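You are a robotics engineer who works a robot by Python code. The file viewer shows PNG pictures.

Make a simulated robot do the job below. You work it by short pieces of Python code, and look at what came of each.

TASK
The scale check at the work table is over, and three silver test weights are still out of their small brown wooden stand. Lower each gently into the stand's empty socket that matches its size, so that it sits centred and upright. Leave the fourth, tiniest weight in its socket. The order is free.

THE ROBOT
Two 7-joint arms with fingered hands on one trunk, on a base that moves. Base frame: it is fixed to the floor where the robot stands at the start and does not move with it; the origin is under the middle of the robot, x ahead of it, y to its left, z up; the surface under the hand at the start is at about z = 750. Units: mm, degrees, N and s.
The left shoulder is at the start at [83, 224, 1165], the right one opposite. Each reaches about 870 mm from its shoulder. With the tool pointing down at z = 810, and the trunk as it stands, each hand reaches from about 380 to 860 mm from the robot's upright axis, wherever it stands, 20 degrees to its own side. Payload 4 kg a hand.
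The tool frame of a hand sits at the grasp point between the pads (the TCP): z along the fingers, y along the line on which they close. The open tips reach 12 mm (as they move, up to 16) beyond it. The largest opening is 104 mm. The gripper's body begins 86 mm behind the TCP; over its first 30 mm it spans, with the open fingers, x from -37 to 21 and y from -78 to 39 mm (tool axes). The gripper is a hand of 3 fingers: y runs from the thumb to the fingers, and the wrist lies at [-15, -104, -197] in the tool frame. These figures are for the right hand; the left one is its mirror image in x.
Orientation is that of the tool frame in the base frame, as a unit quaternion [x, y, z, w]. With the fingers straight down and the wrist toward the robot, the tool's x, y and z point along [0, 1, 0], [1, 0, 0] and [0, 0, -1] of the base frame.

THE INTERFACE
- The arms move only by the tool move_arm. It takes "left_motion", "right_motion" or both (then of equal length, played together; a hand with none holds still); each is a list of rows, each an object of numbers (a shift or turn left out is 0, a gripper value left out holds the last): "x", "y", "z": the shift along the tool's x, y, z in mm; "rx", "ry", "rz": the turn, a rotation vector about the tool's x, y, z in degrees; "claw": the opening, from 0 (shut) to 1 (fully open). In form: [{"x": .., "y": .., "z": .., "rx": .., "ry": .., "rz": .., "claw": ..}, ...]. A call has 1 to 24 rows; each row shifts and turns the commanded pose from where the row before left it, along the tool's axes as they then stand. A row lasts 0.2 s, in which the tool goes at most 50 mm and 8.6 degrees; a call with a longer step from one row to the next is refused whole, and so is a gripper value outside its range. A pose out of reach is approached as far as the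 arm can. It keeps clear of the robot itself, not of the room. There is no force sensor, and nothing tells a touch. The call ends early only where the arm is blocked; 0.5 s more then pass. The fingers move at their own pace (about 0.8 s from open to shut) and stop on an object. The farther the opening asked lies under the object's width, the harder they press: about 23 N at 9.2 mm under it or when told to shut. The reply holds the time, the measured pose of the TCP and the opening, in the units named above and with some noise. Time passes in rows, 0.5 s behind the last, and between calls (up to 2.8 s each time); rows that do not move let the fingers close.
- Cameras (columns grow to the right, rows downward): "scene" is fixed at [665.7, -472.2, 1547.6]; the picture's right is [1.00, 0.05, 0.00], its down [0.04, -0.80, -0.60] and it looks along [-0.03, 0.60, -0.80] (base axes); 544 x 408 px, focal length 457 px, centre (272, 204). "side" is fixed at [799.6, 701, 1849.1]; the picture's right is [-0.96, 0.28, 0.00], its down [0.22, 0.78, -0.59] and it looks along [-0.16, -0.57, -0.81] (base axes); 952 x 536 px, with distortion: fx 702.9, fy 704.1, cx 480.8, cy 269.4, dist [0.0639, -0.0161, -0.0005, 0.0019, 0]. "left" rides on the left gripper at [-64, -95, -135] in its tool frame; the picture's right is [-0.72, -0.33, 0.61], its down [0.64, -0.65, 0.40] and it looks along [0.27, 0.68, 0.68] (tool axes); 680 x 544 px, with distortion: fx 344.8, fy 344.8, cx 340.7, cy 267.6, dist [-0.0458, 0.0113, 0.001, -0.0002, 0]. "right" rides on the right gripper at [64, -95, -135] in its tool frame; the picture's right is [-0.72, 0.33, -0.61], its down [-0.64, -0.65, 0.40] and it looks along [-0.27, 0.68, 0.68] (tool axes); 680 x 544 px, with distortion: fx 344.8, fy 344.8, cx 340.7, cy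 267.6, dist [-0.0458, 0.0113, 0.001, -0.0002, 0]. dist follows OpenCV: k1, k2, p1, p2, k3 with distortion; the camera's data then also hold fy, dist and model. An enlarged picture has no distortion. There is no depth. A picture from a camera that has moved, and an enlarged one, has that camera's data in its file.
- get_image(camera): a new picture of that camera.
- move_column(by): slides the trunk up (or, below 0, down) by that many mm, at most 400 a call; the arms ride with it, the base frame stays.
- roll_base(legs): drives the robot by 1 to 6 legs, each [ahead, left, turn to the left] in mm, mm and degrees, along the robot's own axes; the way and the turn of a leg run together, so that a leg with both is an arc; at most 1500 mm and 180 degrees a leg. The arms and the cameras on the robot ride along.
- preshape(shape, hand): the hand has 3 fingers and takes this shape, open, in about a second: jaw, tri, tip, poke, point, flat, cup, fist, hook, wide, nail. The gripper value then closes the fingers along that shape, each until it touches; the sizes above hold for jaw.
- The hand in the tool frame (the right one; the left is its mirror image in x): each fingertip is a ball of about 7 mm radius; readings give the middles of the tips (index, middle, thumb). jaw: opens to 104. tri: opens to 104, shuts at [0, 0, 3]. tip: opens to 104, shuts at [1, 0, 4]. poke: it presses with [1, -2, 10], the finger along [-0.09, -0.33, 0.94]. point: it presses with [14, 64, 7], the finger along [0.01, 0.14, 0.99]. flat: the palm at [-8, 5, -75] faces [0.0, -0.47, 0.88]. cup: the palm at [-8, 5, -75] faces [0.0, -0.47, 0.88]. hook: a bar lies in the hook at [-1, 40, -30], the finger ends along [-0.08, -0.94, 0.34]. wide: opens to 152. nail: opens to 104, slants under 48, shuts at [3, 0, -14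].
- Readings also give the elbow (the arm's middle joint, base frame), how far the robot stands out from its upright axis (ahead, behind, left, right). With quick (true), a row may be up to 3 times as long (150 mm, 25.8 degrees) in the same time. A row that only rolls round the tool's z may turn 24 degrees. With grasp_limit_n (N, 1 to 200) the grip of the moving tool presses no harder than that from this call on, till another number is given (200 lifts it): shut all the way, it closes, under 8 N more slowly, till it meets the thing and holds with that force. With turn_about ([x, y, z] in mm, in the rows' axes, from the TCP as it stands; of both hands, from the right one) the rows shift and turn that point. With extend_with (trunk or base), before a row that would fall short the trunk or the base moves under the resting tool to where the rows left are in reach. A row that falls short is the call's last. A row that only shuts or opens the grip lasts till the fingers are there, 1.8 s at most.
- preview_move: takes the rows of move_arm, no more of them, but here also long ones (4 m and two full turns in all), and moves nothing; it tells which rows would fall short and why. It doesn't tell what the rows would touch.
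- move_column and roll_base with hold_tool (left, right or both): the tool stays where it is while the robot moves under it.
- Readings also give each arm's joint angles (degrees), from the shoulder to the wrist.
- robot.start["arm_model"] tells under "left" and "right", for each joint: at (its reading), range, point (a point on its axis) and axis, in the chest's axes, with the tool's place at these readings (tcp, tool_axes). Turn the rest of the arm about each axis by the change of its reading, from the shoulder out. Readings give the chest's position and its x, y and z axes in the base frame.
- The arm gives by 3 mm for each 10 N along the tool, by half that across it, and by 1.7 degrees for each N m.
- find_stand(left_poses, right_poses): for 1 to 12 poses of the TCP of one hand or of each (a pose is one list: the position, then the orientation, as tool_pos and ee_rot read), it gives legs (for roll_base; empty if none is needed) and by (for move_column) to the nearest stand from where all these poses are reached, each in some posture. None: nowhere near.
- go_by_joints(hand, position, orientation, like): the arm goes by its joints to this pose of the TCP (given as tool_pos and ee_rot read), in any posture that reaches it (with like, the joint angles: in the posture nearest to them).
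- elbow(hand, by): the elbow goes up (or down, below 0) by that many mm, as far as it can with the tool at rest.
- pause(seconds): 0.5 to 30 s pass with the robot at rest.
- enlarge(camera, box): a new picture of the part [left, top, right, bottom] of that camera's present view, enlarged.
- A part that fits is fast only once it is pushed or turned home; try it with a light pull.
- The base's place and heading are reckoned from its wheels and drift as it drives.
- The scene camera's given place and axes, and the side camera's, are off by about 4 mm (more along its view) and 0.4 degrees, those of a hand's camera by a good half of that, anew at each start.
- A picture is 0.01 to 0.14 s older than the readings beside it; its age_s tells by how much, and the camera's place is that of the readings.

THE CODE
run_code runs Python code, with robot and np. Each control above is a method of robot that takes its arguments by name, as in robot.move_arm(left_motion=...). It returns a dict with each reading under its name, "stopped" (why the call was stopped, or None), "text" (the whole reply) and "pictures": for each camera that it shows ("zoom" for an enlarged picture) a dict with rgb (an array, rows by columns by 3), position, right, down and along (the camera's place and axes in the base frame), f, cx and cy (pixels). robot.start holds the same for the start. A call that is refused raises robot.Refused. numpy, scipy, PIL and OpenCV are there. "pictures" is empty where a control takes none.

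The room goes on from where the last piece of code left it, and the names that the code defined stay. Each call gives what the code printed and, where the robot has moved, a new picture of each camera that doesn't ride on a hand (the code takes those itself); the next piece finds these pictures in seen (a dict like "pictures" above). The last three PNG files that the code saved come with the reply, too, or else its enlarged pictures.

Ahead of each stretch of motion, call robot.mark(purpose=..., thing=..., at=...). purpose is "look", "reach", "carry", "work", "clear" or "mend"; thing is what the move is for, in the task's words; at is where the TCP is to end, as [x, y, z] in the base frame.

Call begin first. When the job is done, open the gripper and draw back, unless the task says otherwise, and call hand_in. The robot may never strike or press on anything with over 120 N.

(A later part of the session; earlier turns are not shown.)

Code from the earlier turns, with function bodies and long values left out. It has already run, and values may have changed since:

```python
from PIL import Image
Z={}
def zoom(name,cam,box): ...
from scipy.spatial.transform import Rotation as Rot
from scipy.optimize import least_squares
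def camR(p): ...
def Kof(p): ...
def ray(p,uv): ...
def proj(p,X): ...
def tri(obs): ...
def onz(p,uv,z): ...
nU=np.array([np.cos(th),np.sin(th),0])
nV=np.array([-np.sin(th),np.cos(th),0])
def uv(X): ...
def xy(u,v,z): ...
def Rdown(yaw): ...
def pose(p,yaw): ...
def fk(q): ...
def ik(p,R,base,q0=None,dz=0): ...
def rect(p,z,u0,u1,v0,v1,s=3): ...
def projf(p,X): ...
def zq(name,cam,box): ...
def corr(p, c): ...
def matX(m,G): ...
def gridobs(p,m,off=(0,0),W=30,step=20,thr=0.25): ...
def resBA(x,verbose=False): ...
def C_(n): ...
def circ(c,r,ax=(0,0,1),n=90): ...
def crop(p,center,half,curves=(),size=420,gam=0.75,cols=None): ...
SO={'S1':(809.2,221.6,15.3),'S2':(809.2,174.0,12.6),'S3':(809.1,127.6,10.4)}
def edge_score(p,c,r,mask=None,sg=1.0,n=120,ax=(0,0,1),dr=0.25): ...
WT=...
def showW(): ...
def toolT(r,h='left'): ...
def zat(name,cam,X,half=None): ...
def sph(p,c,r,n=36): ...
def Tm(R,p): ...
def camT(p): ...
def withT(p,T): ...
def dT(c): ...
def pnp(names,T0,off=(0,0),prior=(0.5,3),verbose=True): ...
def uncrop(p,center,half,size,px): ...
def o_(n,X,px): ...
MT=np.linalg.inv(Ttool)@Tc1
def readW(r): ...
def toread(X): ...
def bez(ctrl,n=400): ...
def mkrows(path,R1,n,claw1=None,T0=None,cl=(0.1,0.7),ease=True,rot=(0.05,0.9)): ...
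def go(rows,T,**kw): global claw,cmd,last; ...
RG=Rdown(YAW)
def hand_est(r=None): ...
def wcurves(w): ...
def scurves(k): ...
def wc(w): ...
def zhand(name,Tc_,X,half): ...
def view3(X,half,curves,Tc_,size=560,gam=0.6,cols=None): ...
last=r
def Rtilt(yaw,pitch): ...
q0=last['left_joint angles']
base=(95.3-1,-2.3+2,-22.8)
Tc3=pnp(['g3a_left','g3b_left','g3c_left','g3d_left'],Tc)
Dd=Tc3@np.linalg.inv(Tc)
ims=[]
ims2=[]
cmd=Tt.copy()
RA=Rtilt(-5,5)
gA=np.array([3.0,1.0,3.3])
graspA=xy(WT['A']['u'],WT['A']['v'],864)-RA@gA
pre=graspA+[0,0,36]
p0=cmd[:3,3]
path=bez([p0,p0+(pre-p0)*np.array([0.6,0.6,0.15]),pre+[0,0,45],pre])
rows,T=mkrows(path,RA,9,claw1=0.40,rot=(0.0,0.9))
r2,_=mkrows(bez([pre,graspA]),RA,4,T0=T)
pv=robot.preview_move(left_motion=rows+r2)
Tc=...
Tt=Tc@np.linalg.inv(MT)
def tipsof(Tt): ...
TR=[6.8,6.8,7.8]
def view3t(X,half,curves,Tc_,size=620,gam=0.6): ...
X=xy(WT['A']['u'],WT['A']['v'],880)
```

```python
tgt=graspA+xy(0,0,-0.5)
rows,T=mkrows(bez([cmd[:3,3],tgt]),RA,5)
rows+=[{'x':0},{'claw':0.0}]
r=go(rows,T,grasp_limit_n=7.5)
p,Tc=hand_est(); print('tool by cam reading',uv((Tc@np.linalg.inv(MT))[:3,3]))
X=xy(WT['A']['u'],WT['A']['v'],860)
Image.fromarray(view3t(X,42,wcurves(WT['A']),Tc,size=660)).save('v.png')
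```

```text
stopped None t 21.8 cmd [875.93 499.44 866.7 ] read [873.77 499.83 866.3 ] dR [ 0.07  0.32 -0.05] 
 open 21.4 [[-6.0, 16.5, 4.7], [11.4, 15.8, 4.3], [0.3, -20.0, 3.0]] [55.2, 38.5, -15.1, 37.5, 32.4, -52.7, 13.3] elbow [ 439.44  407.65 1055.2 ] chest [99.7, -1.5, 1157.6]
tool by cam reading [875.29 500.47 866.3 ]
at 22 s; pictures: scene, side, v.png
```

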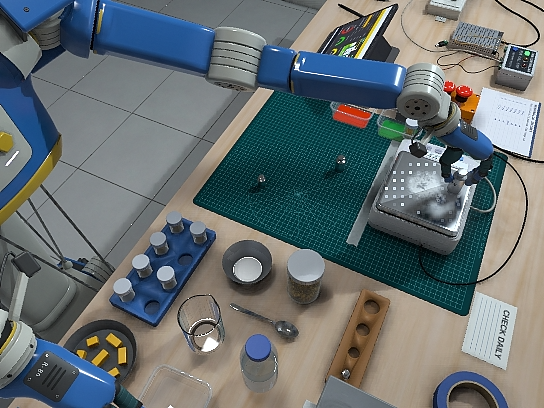

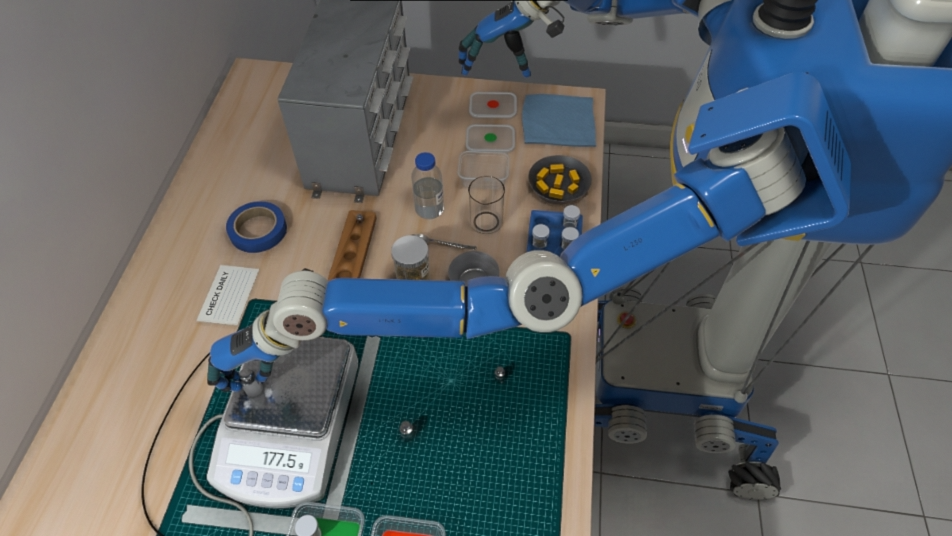

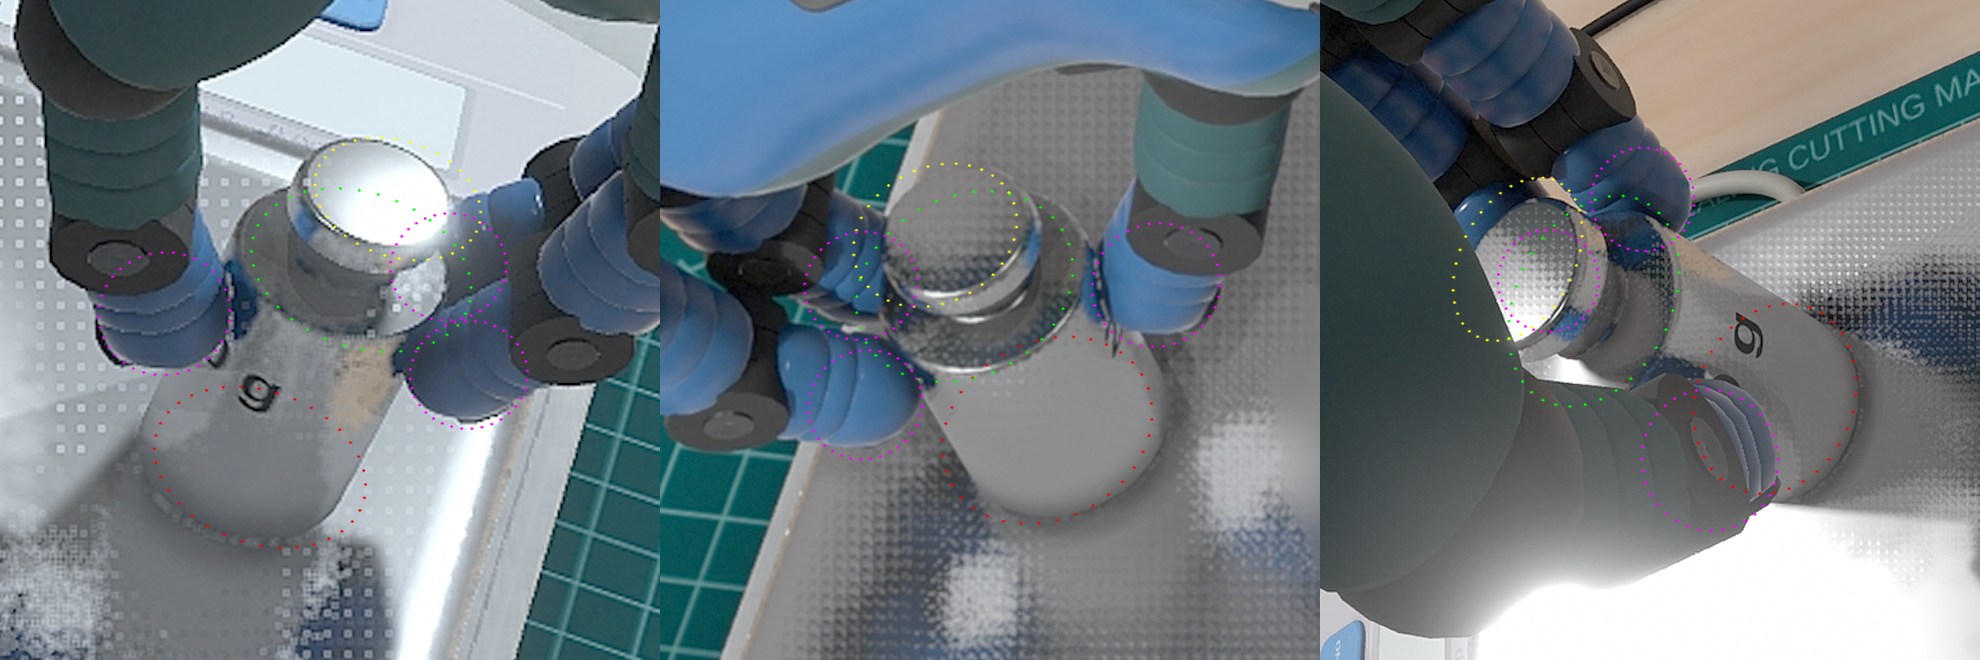

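```python
X0=xy(WT['A']['u'],WT['A']['v'],860)
Xk,e=tri([(C_('v_scene'),uncrop(C_('v_scene'),X0,42,660,(372,193))),(C_('v_side'),uncrop(C_('v_side'),X0,42,660,(300,229)))]); print(uv(Xk),e)
botA=np.array([Xk[0],Xk[1],832.0]); bT=(np.linalg.inv(cmd)@np.r_[botA,1])[:3]; print('bottom in cmd tool',bT)
RS=Rtilt(-16,5)
hov=xy(*SO['S1'][:2],766.1+9)-RS@bT
p0=cmd[:3,3]
path=bez([p0,p0+[0,0,70],p0+[0,0,60]+(hov-p0)*np.array([0.3,0.3,0]),np.r_[hov[:2],925],np.r_[hov[:2],880],hov])
rows,T=mkrows(path,RS,16,rot=(0.12,0.85))
print([round(np.linalg.norm([a['x'],a['y'],a['z']])) for a in rows]); print(np.array([uv(a) for a in path[::40]]).round(0))
pv=robot.preview_move(left_motion=rows); print(pv['text'])
if 'every row is in reach' in pv['text']:
    robot.mark(purpose='carry',thing='largest silver test weight (200 g) to the largest socket of the wooden stand',at=toread(hov-[0,0,18.5]))
    r=go(rows,T)
    p,Tc=hand_est(); Z['l5_left']=p; Image.fromarray(p['rgb']).save('l5.png'); print('tool by cam reading',uv((Tc@np.linalg.inv(MT))[:3,3]))
    def wcur(b,ax,w): ax=np.array(ax,float)/np.linalg.norm(ax); return [circ(b,w['r'],ax,36),circ(b+ax*(w['zs']-w['z0']),w['r'],ax,36),circ(b+ax*(w['zt']-w['z0']),w['rk'],ax,36)]
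    b=(cmd@np.r_[bT,1])[:3]
    Image.fromarray(view3t(b+[0,0,18],45,wcur(b,[0,0,1],WT['A'])+scurves('S1')[:1],Tc,size=660)).save('v.png')
```

```text
[873.14 501.73 886.17] [0.04, 0.04]
bottom in cmd tool [ 3.06 -4.94 34.4 ]
[4, 12, 18, 24, 28, 32, 34, 35, 35, 34, 32, 28, 24, 19, 12, 4]
[[876. 499. 867.]
 [874. 491. 895.]
 [868. 466. 911.]
 [859. 427. 918.]
 [849. 381. 919.]
 [838. 332. 915.]
 [828. 288. 905.]
 [820. 253. 890.]
 [815. 230. 868.]
 [812. 220. 842.]]
every row is in reach
left fingertips at the last pose, as now bent (base frame): [[843.0, -136.0, 808.0], [848.0, -119.0, 808.0], [811.0, -120.0, 806.0]]
stopped None t 26.1 cmd [811.87 218.77 809.8 ] read [811.46 219.05 810.1 ] dR [ 0.12  0.22 -0.22] 
 open 19.4 [[-5.9, 15.5, 4.2], [11.4, 15.8, 4.3], [0.0, -18.6, 3.5]] [41.2, 24.9, -27.8, 75.5, 14.4, -67.9, 40.0] elbow [400.25 356.47 964.  ] chest [99.6, -1.6, 1159.9]
tool by cam reading [812.51 219.52 808.75]
at 26 s; pictures: scene, side, l5.png, v.png
```

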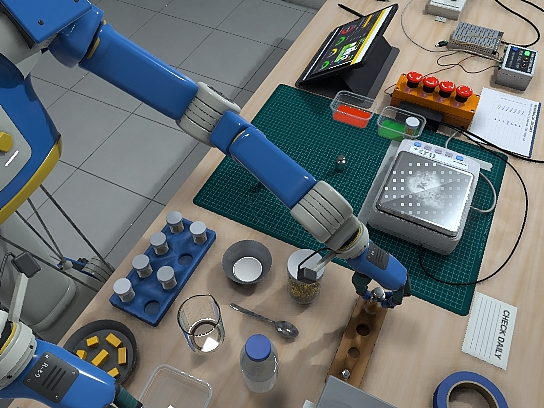

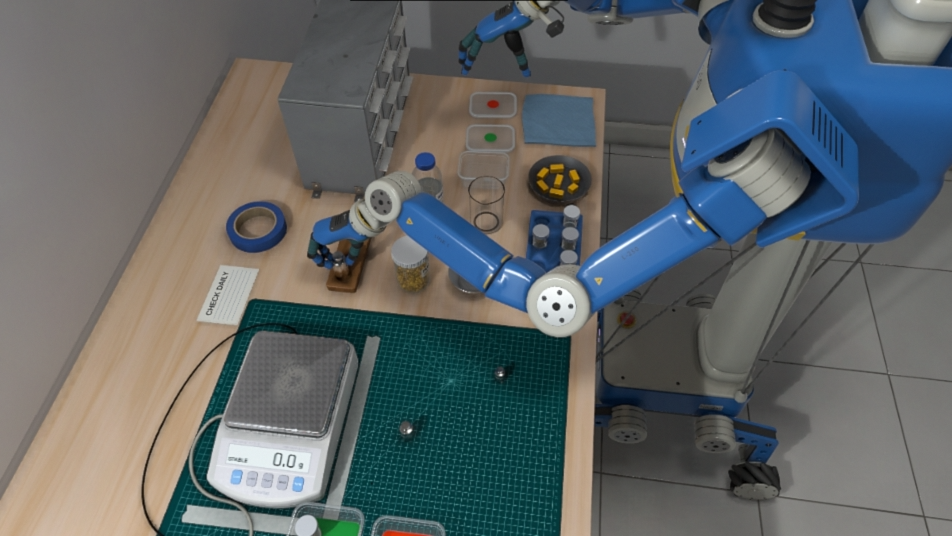

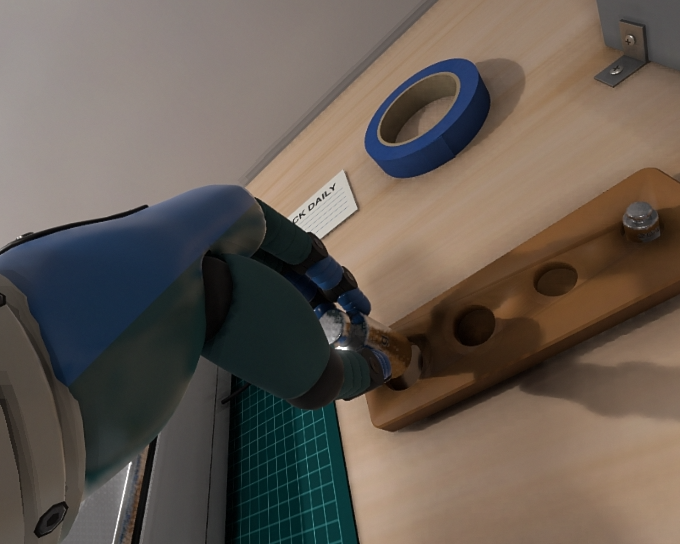

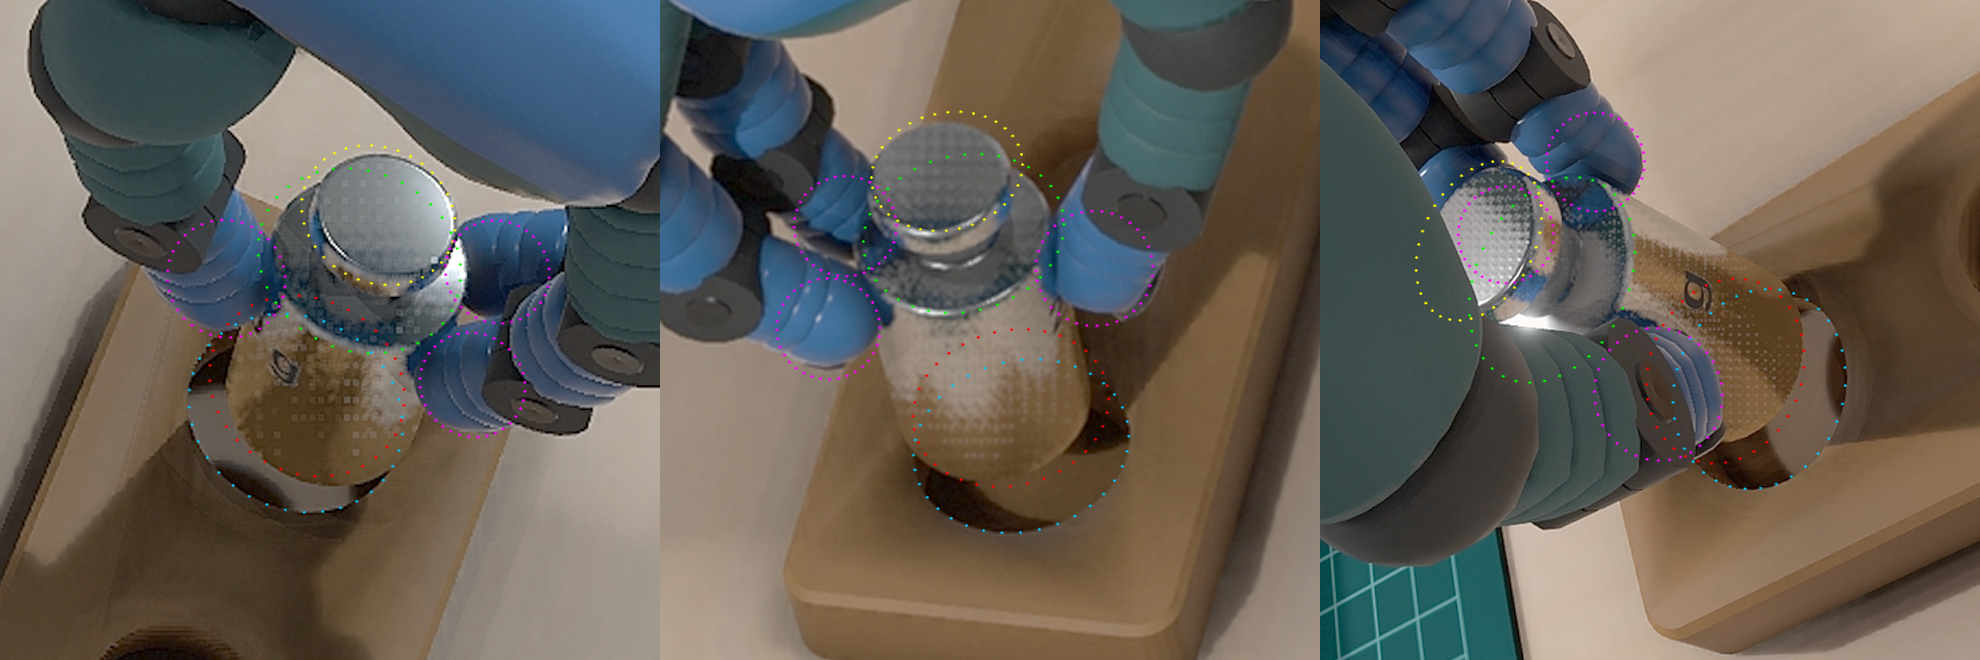

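```python
def grab(X,half,Tc_):
    V={}
    for cam in ['scene','side']:
        zat('v_'+cam,cam,X,half*1.05); V[cam]=C_('v_'+cam)
    V['left']=zhand('v_left',Tc_,X,half*1.1); return V
def wcur2(b,ax,w,p,n=40):
    ax=np.array(ax,float)/np.linalg.norm(ax); b=np.array(b,float); hs=w['zs']-w['z0']; ht=w['zt']-w['z0']
    d=p['position']-b; d=d-ax*(d@ax); D_=np.linalg.norm(d); d/=D_; s_=np.cross(ax,d); ca=w['r']/D_; sa=np.sqrt(1-ca*ca)
    bot=circ(b+ax*0.5,w['r']-0.15,ax,n); bot=bot[(bot-b)@d>0]
    sides=np.array([b+ax*h+w['r']*(ca*d+sg*sa*s_) for sg in(-1,1) for h in np.linspace(2,hs-1,10)])
    return [np.vstack([bot,sides]),circ(b+ax*(hs+0.1),w['r']-0.1,ax,n),circ(b+ax*(ht-0.3),w['rk']*0.94,ax,n)]
def showV(V,X,half,b=None,ax=None,w=None,extra=(),size=660,name='v.png',gam=0.6):
    ims=[crop(p,X,half,(wcur2(b,ax,w,p) if b is not None else [])+list(extra),size,gam) for p in V.values()]
    Image.fromarray(np.hstack(ims)).save(name)
XV=b+[0,0,25]; HV=32
V=grab(XV,HV,Tc); showV(V,XV,HV)
```

```text
at 26 s; pictures: v.png
```

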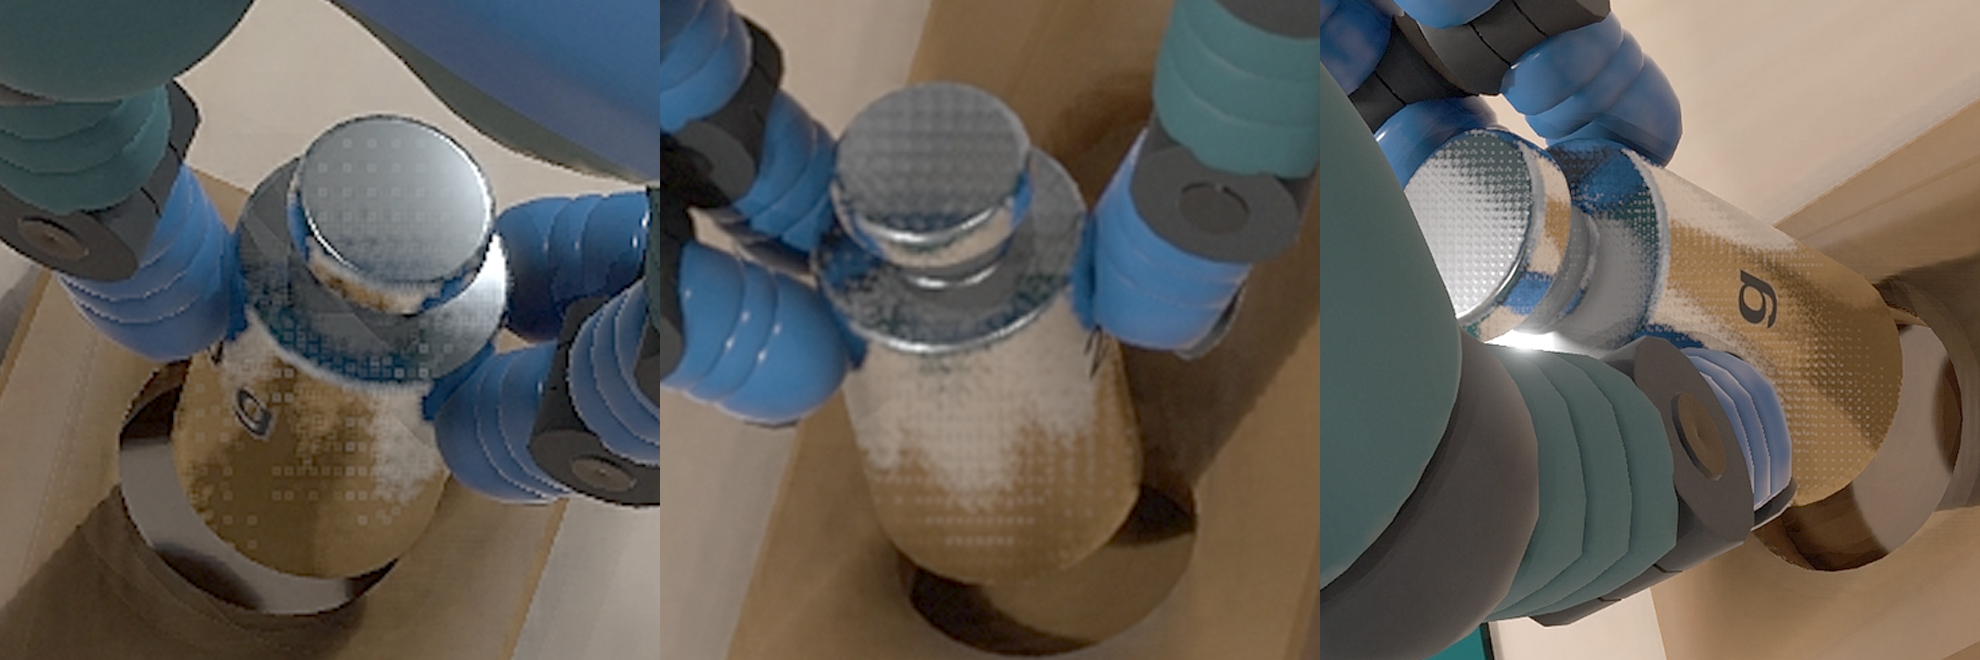

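```python
def fitW(V,X,half,picks,w,b0,size=660):
    names=list(V); P_=[]
    for kind,px in picks:
        for (a,c) in px:
            i=int(a//size); p=V[names[i]]; P_.append((kind,p,uncrop(p,X,half,size,(a-i*size+0.5,c+0.5))))
    hs=w['zs']-w['z0']; ht=w['zt']-w['z0']
    def f(x):
        b=x[:3]; ax=nU*x[3]/57.3+nV*x[4]/57.3+[0,0,1]; ax/=np.linalg.norm(ax); r=[]
        for kind,p,q in P_:
            o,v=ray(p,q)
            if kind=='side':
                n=np.cross(v,ax); r.append(abs((b-o)@n)/np.linalg.norm(n)-w['r'])
            else:
                c,rad={'bot':(b+ax*0.5,w['r']-0.15),'knob':(b+ax*(ht-0.3),w['rk']*0.94),'sh':(b+ax*(hs+0.1),w['r']-0.1)}[kind]
                H=o+v*((c-o)@ax)/(v@ax); d=H-c; e=np.linalg.norm(d)-rad; d/=np.linalg.norm(d); t=np.cross(ax,d); n=np.cross(v,t); n/=np.linalg.norm(n); r.append(e*abs(n@d))
        return np.array(r)
    s=least_squares(f,np.r_[b0,0,0],loss='soft_l1',f_scale=0.2); x=s.x; ax=nU*x[3]/57.3+nV*x[4]/57.3+[0,0,1]; ax/=np.linalg.norm(ax)
    print('bottom',uv(x[:3]),'tilt u,v',x[3:],'res',s.fun.round(2)); return x[:3],ax
picks=[('bot',[(176,470),(200,527),(255,566),(320,578),(385,560),(425,515),(900,550),(960,581),(1060,576),(1120,525),(1141,465),(1900,345),(1898,400),(1868,468),(1820,500)]),
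('side',[(183,385),(200,345),(848,405),(870,500),(1125,365),(1700,182),(1780,230),(1850,277)]),
('knob',[(385,115),(300,190),(492,210),(405,283),(330,135),(460,140),(935,83),(836,165),(1029,152),(925,241),(870,103),(1000,98)]),
('sh',[(240,225),(270,178),(400,388),(320,370),(930,352),(1020,325),(1060,165),(1668,240),(1645,165)])]
bA,axA=fitW(V,XV,HV,picks,WT['A'],b)
showV(V,XV,HV,bA,axA,WT['A'],scurves('S1')[:1])
print('socket',SO['S1'])
```

```text
bottom [812.03 220.79 774.37] tilt u,v [-1.3   1.52] res [-0.15  0.47  0.26 -0.09 -0.33 -0.54  0.02 -0.04  0.34 -0.17 -0.28  0.13  0.08  0.31 -0.08 -0.16 -0.49 -0.19  0.16  0.06  0.27 -0.03 -0.78 -0.05
 -0.36 -0.51 -1.04 -0.41  0.19 -0.2  -0.67  0.11 -0.01 -0.15  0.14 -0.35 -0.37 -0.81 -0.85 -0.28 -0.66 -0.    0.19 -0.04]
socket (np.float64(809.5655521548108), np.float64(221.55647136868168), np.float64(14.828406206687633))
at 26 s; pictures: v.png
```

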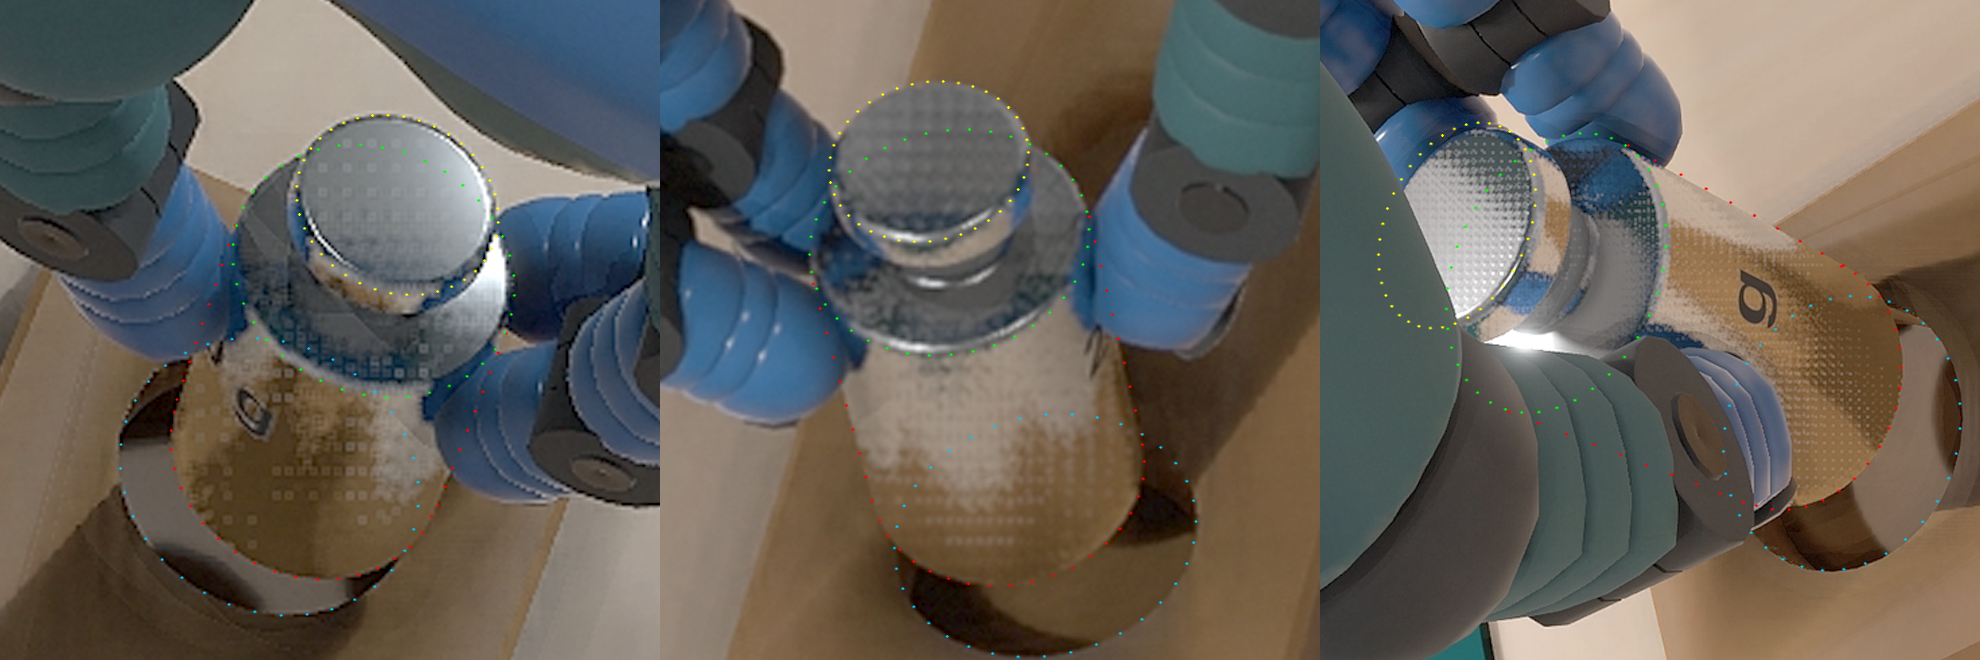

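```python
def lower(b,ax,k,zend=756.5,n1=3,n2=6,gain=1.0):
    rv=np.cross(ax,[0,0,1.]); Rc=Rot.from_rotvec(gain*rv).as_matrix()
    R1=Rc@cmd[:3,:3]; off=Rc@(cmd[:3,3]-b)
    c=xy(*SO[k][:2],0); zmid=max(770.0,b[2]-4)
    p1=np.r_[c[:2],zmid]+off; p2=np.r_[c[:2],zend]+off
    ra,Ta=mkrows(bez([cmd[:3,3],p1]),R1,n1,ease=False,rot=(0,1))
    fr=np.cumsum([2.2,2.8,2.8,2.4,1.6,0.9]); fr/=fr[-1]; rb=[];Tb=Ta
    for f_ in fr:
        rr,Tb=mkrows(bez([Tb[:3,3],p1+(p2-p1)*f_]),R1,1,T0=Tb); rb+=rr
    return ra+rb,Tb,np.r_[c[:2],zend]
rows,T,bend=lower(bA,axA,'S1'); print(rows)
robot.mark(purpose='carry',thing='largest silver test weight (200 g) into the largest socket',at=toread(T[:3,3]))
r=go(rows,T)
p,Tc=hand_est(); print('tool by cam reading',uv((Tc@np.linalg.inv(MT))[:3,3]))
XV=bend+[0,0,25]; V=grab(XV,HV,Tc); showV(V,XV,HV,bend,[0,0,1],WT['A'],scurves('S1')[:1])
```

```text
[{'x': 0.015, 'y': -0.671, 'z': 1.304, 'rx': 0.365, 'ry': 0.557, 'rz': 0.049}, {'x': 0.001, 'y': -0.663, 'z': 1.308, 'rx': 0.365, 'ry': 0.557, 'rz': 0.049}, {'x': -0.012, 'y': -0.655, 'z': 1.312, 'rx': 0.365, 'ry': 0.557, 'rz': 0.049}, {'x': -0.07, 'y': -0.163, 'z': 2.396, 'rx': 0.0, 'ry': -0.0, 'rz': 0.0}, {'x': -0.089, 'y': -0.208, 'z': 3.049, 'rx': -0.0, 'ry': 0.0, 'rz': -0.0}, {'x': -0.089, 'y': -0.208, 'z': 3.049, 'rx': 0.0, 'ry': 0.0, 'rz': 0.0}, {'x': -0.077, 'y': -0.178, 'z': 2.614, 'rx': 0.0, 'ry': 0.0, 'rz': 0.0}, {'x': -0.051, 'y': -0.119, 'z': 1.743, 'rx': 0.0, 'ry': 0.0, 'rz': 0.0}, {'x': -0.029, 'y': -0.067, 'z': 0.98, 'rx': 0.0, 'ry': 0.0, 'rz': 0.0}]
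stopped None t 28.4 cmd [810.21 218.6  791.86] read [808.83 218.32 792.8 ] dR [ 0.28 -0.09  0.02] 
 open 19.4 [[-5.9, 15.5, 4.2], [11.4, 15.8, 4.3], [0.0, -18.6, 3.5]] [41.6, 24.8, -29.8, 73.4, 14.6, -67.2, 40.2] elbow [404.33 351.81 960.3 ] chest [99.9, -1.5, 1157.9]
tool by cam reading [808.6  218.53 792.23]
at 28 s; pictures: scene, side, v.png
```

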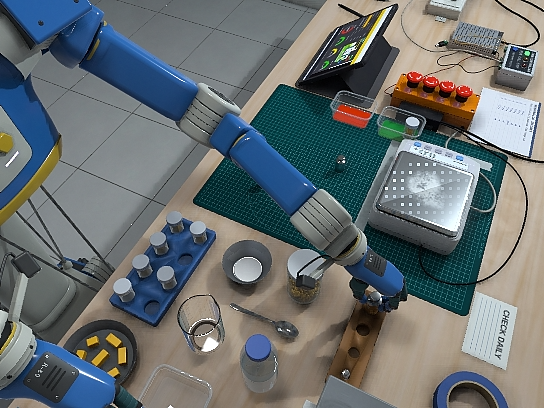

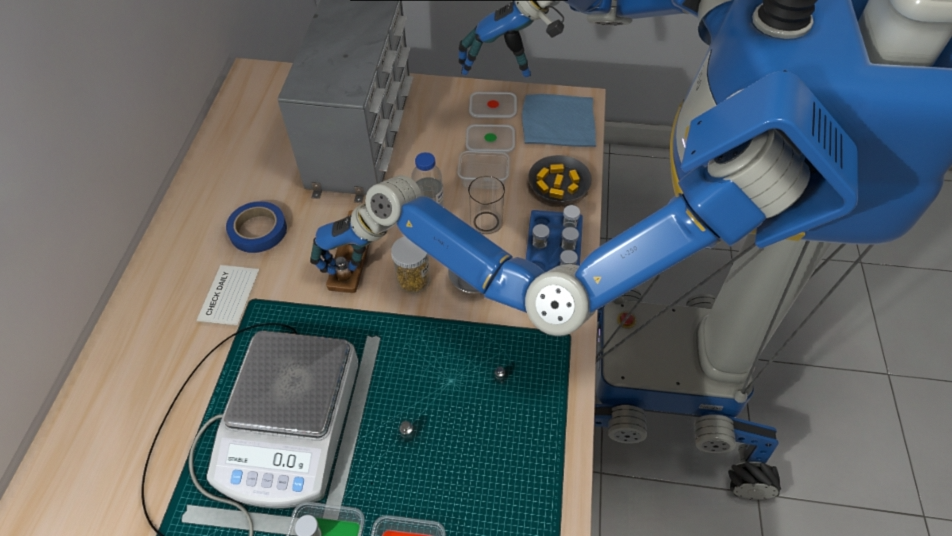

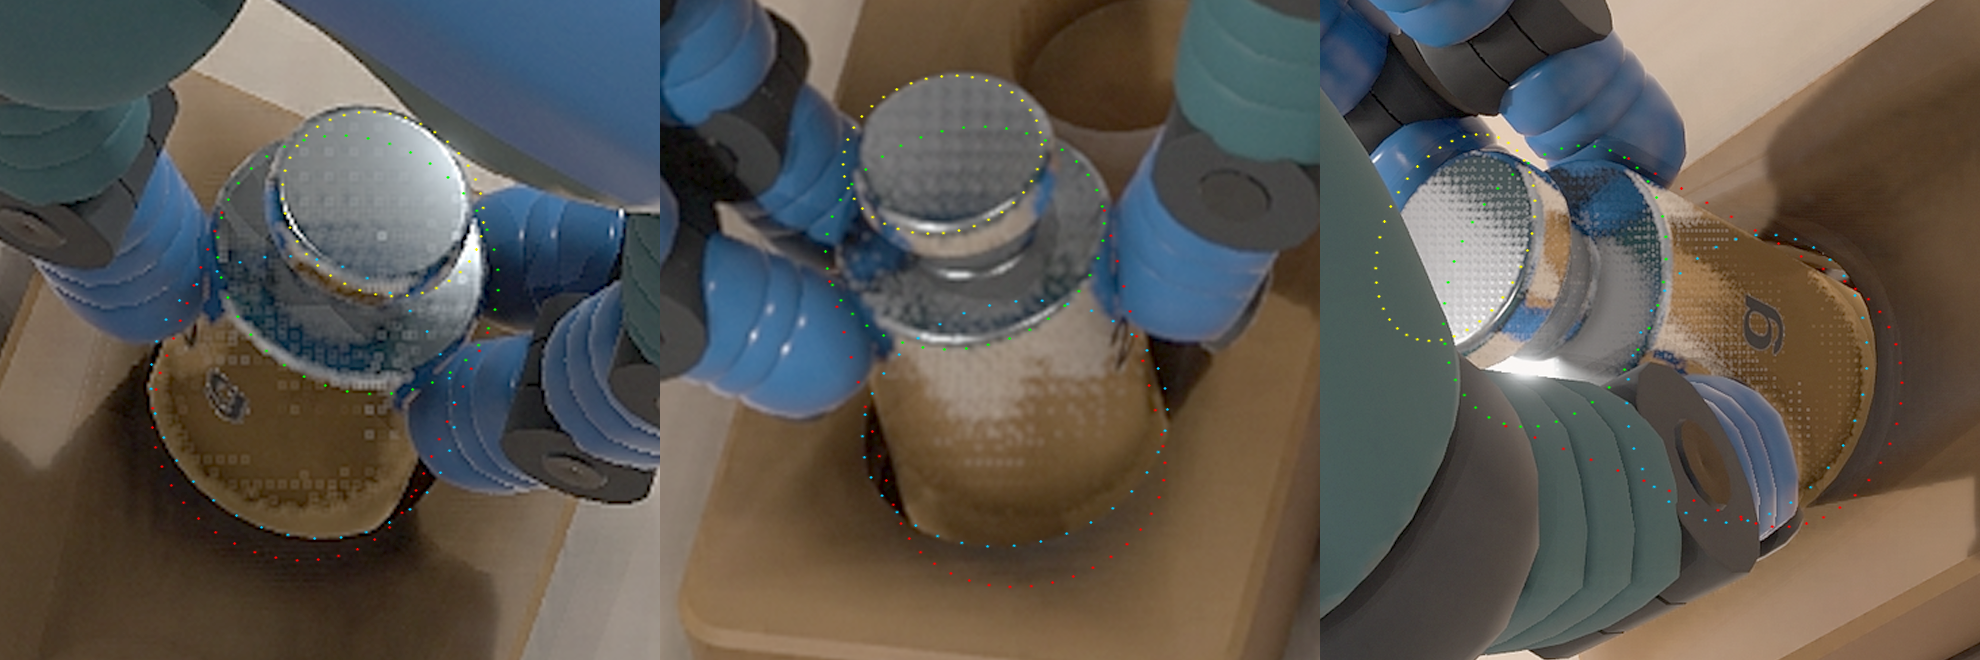

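```python
WT['A'].update(r=13.2,rk=9.75)
picks=[('side',[(150,375),(160,345),(885,440),(903,505),(1150,370),(1163,420),(1700,207),(1780,252),(1830,280),(415,470)]),
('knob',[(360,107),(277,185),(469,200),(380,278),(305,127),(435,132),(965,73),(861,155),(1053,145),(950,228),(895,95),(1025,90)]),
('sh',[(214,222),(245,172),(375,383),(295,365),(955,342),(1045,317),(1085,155),(1668,260),(1645,187)])]
b2,ax2=fitW(V,XV,HV,picks,WT['A'],bend)
showV(V,XV,HV,b2,ax2,WT['A'],scurves('S1')[:1])
Xk,e=tri([(V['scene'],uncrop(V['scene'],XV,HV,660,(373,193))),(V['side'],uncrop(V['side'],XV,HV,660,(297,151)))]); print(uv(Xk),e)
```

```text
bottom [808.78 221.53 757.29] tilt u,v [-0.41 -0.09] res [ 0.2   0.28  0.03 -0.01 -0.12 -0.04  0.01 -0.02 -0.04  0.2  -0.08 -0.32 -0.07 -0.69 -0.31  0.23 -0.05 -0.47  0.3   0.18 -0.14  0.14 -0.29 -0.77
 -0.08 -0.2  -0.05 -0.25  0.26  0.45  0.11]
[808.19 221.64 810.76] [0.19, 0.19]
at 28 s; pictures: v.png
```

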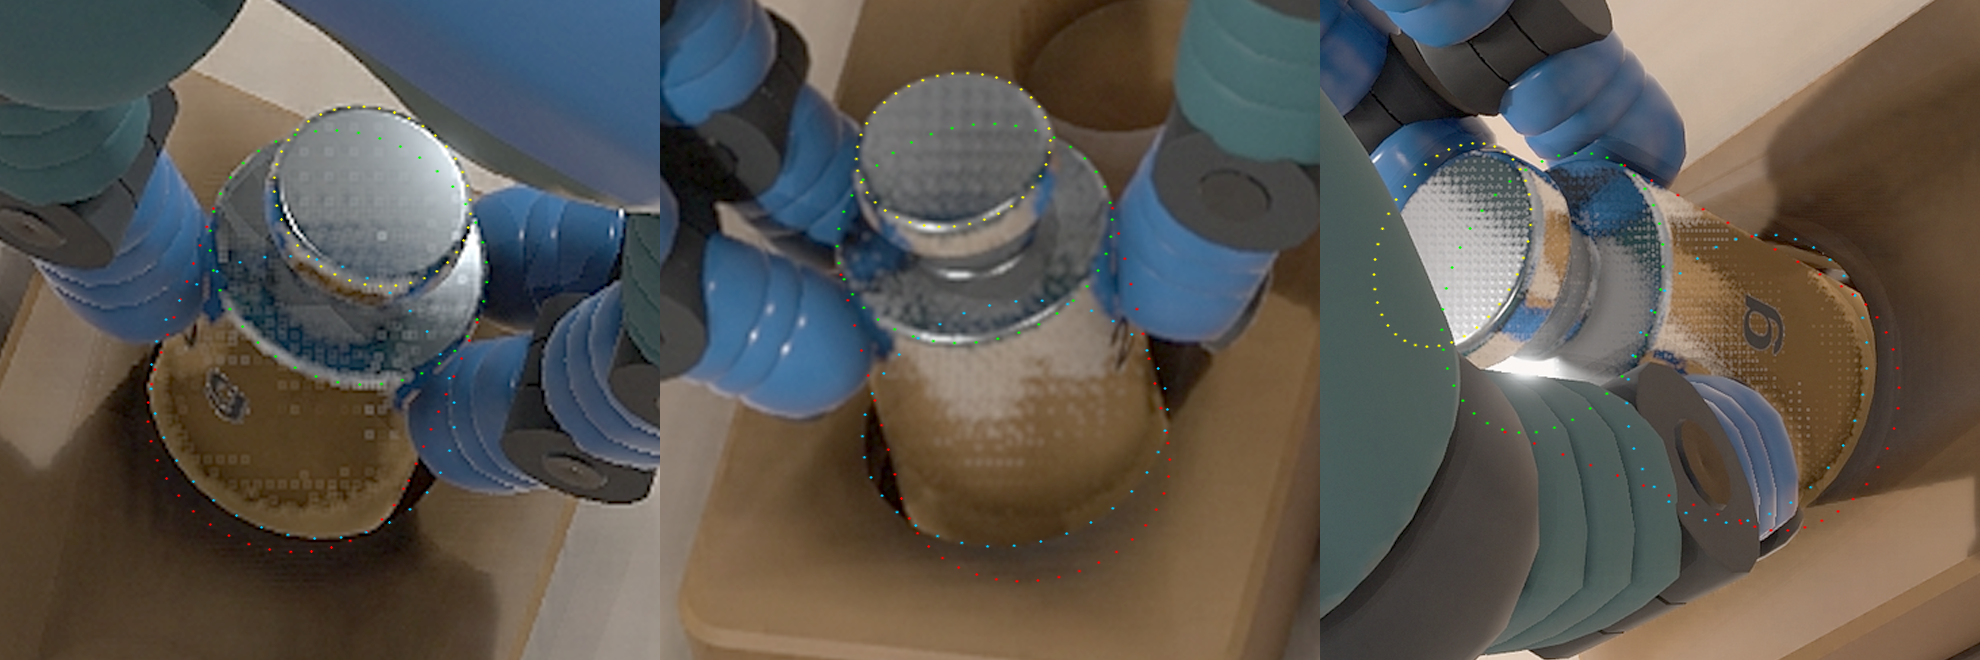

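```python
rows,T=mkrows(bez([cmd[:3,3],cmd[:3,3]+xy(0.4,0,-0.7)]),cmd[:3,:3],1)
r=go(rows+[{'x':0}],T)
robot.mark(purpose='clear',thing='largest silver test weight (200 g), seated in its socket',at=toread(cmd[:3,3]+[0,0,50]))
r=go([{'claw':0.25},{'claw':0.40}],cmd)
p,Tc=hand_est(); print('tool by cam reading',uv((Tc@np.linalg.inv(MT))[:3,3]))
V=grab(XV,HV,Tc); showV(V,XV,HV,bend,[0,0,1],WT['A'],scurves('S1')[:1])
```

```text
stopped None t 28.9 cmd [810.61 218.6  791.16] read [808.58 218.65 792.4 ] dR [ 0.28 -0.09  0.02] 
 open 19.4 [[-5.9, 15.5, 4.2], [11.4, 15.8, 4.3], [0.0, -18.6, 3.5]] [41.6, 24.8, -29.8, 73.4, 14.6, -67.2, 40.2] elbow [404.33 351.81 960.3 ] chest [99.9, -1.5, 1157.9]
stopped None t 30.5 cmd [810.61 218.6  791.16] read [809.32 218.21 792.6 ] dR [ 0.28 -0.09  0.02] 
 open 38.9 [[-6.5, 26.6, 3.8], [10.6, 28.3, 3.7], [0.4, -29.1, 3.1]] [41.7, 24.7, -29.9, 73.1, 14.6, -67.0, 40.1] elbow [405.33 355.3  958.4 ] chest [99.4, -1.4, 1157.9]
tool by cam reading [809.08 218.41 792.11]
at 31 s; pictures: scene, side, v.png
```

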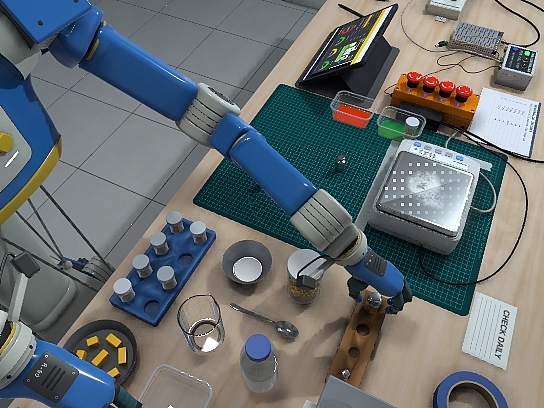

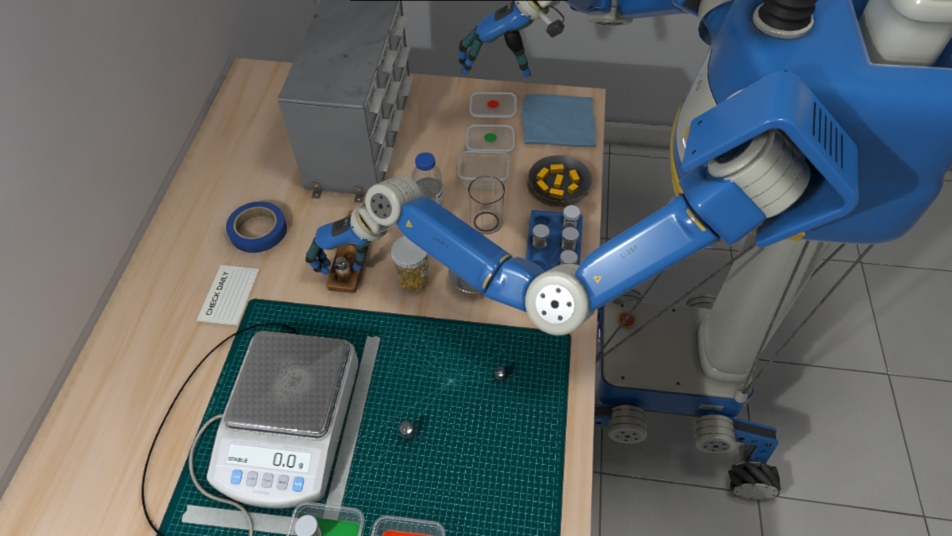

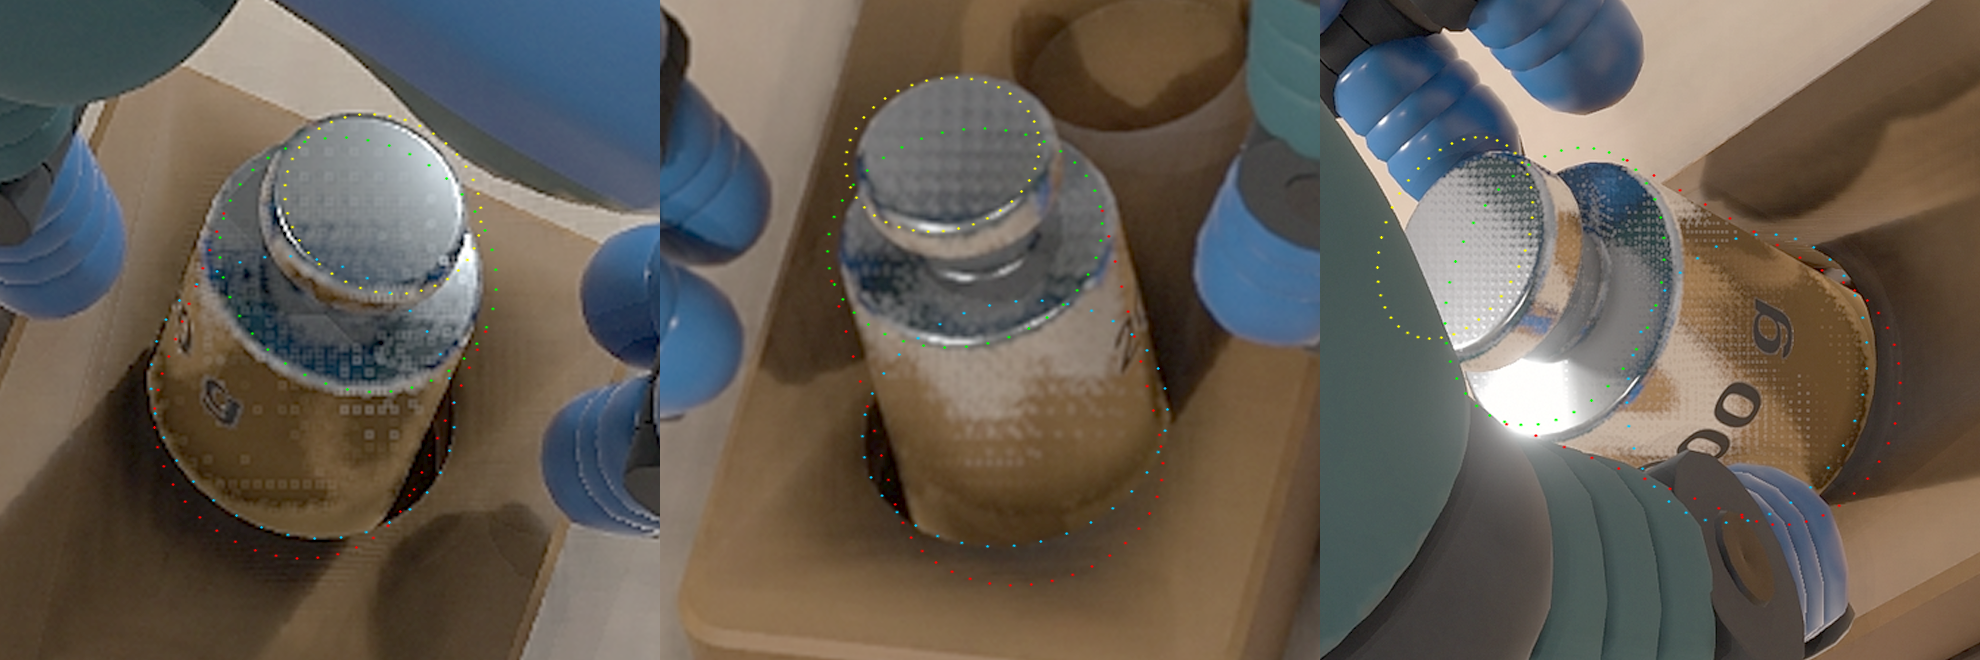

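```python
picks=[('side',[(150,370),(170,305),(195,245),(420,450),(450,385),(395,505),(853,300),(880,410),(905,510),(1125,265),(1150,350),(1165,405),(1700,212),(1780,255),(1830,283)]),
('knob',[(355,114),(272,192),(464,207),(375,289),(300,134),(430,139),(965,75),(863,158),(1056,147),(950,230),(897,97),(1028,92)]),
('sh',[(207,235),(240,178),(370,392),(290,373),(955,344),(1045,321),(1090,160),(1680,270),(1655,190)])]
b2,ax2=fitW(V,XV,HV,picks,WT['A'],bend)
showV(V,XV,HV,b2,ax2,WT['A'],scurves('S1')[:1])
Xk,e=tri([(V['scene'],uncrop(V['scene'],XV,HV,660,(368,202))),(V['side'],uncrop(V['side'],XV,HV,660,(299.5,153)))]); print(uv(Xk),e)
```

```text
bottom [808.46 221.76 756.38] tilt u,v [-0.21 -0.92] res [ 0.05  0.42  0.17  0.18  0.29  0.13 -0.2  -0.01  0.13 -0.37  0.08  0.26 -0.41 -0.12 -0.02 -0.01 -0.32 -0.06 -0.5  -0.23  0.27 -0.01 -0.25  0.19
  0.3   0.01  0.07 -0.16 -0.74  0.09 -0.13 -0.01 -0.27  0.21  0.58  0.12]
[808.16 221.11 809.76] [0.11, 0.11]
at 31 s; pictures: v.png
```

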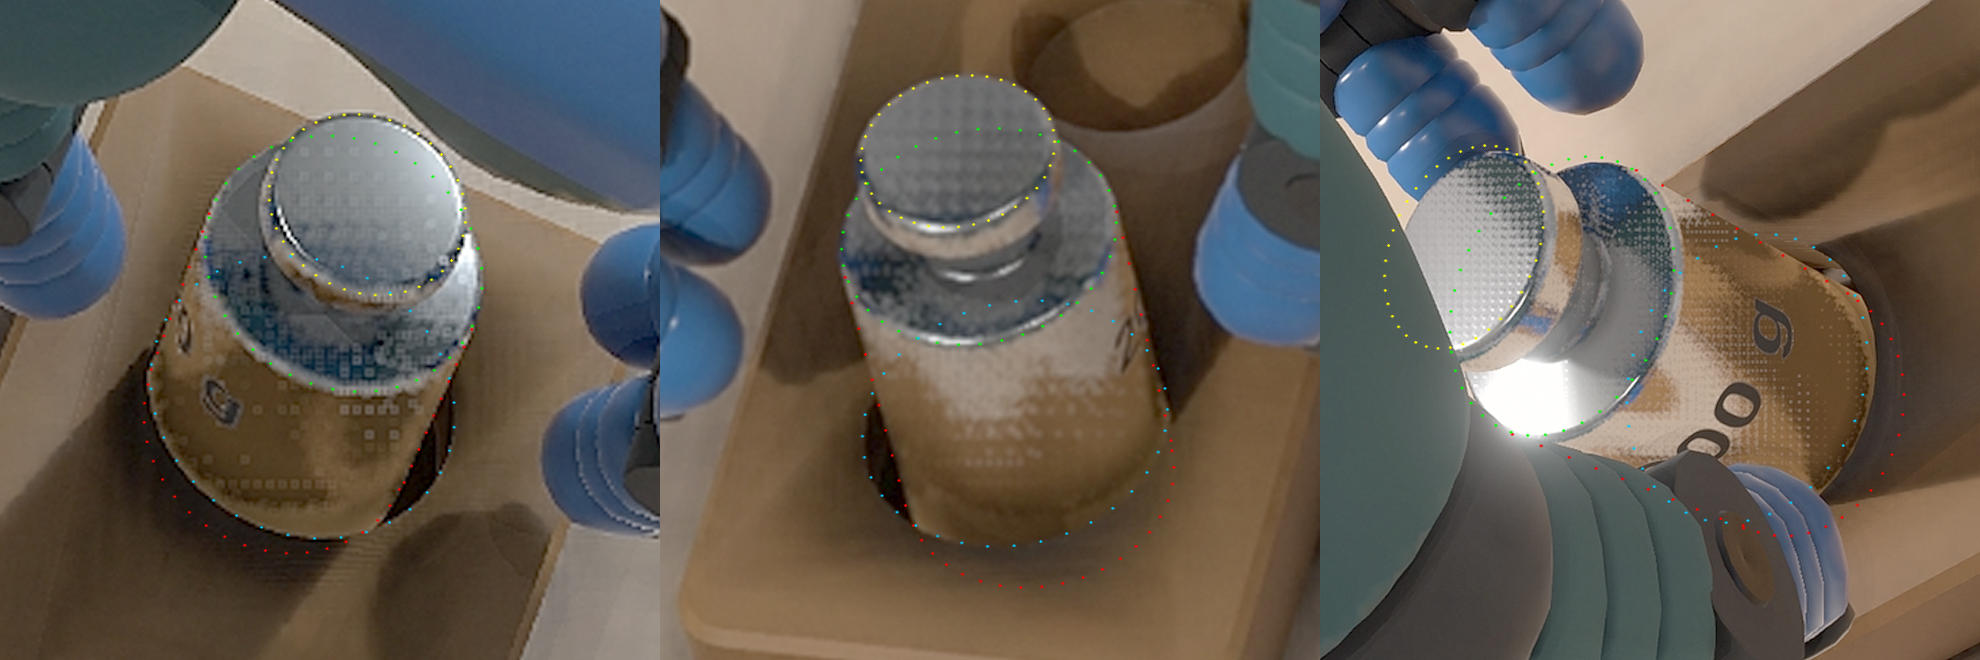

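```python
RB=Rtilt(-18,1.5); gB=np.array([2.5,-0.7,3.7])
graspB=xy(WT['B']['u'],WT['B']['v'],777.6)-RB@gB
pre=graspB+[0,0,32]; p0=cmd[:3,3]; p1=p0+[0,0,30]
path=np.vstack([bez([p0,p1],30),bez([p1,p1+[0,0,70],(p1+pre)/2+[0,0,95],pre+[0,0,90],pre+[0,0,45],pre])])
rows,T=mkrows(path,RB,17,claw1=0.34,cl=(0.35,0.7),rot=(0.12,0.85))
print([round(np.linalg.norm([a['x'],a['y'],a['z']])) for a in rows]); print(np.array([uv(a) for a in path[::36]]).round(0))
pv=robot.preview_move(left_motion=rows); print(pv['text'])
if 'every row is in reach' in pv['text']:
    robot.mark(purpose='reach',thing='middle silver test weight (100 g) on the mat',at=toread(graspB))
    r=go(rows,T)
    p,Tc=hand_est(); Z['l6_left']=p; Image.fromarray(p['rgb']).save('l6.png'); print('tool by cam reading',uv((Tc@np.linalg.inv(MT))[:3,3]))
    Image.fromarray(view3t(xy(WT['B']['u'],WT['B']['v'],788),44,wcurves(WT['B']),Tc,size=660)).save('v.png')
```

```text
[4, 13, 20, 25, 30, 34, 37, 39, 39, 39, 37, 34, 30, 25, 20, 13, 4]
[[811. 219. 791.]
 [810. 219. 826.]
 [802. 233. 853.]
 [783. 264. 872.]
 [758. 305. 885.]
 [731. 351. 892.]
 [704. 397. 893.]
 [679. 437. 889.]
 [659. 471. 880.]
 [645. 494. 867.]
 [637. 508. 851.]
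 [633. 514. 832.]]
every row is in reach
left fingertips at the last pose, as now bent (base frame): [[808.0, 203.0, 811.0], [815.0, 219.0, 811.0], [757.0, 226.0, 811.0]]
stopped None t 34.8 cmd [632.84 514.37 813.32] read [631.38 515.03 815.3 ] dR [-0.1   0.26 -0.02] 
 open 34.8 [[-5.5, 24.3, 3.7], [10.6, 25.0, 3.8], [0.3, -26.1, 3.7]] [3.2, 54.6, 2.1, 98.0, 47.2, -61.4, 12.6] elbow [200.07 521.44 977.9 ] chest [99.0, 0.1, 1158.5]
tool by cam reading [633.3  514.2  814.25]
at 35 s; pictures: scene, side, l6.png, v.png
```

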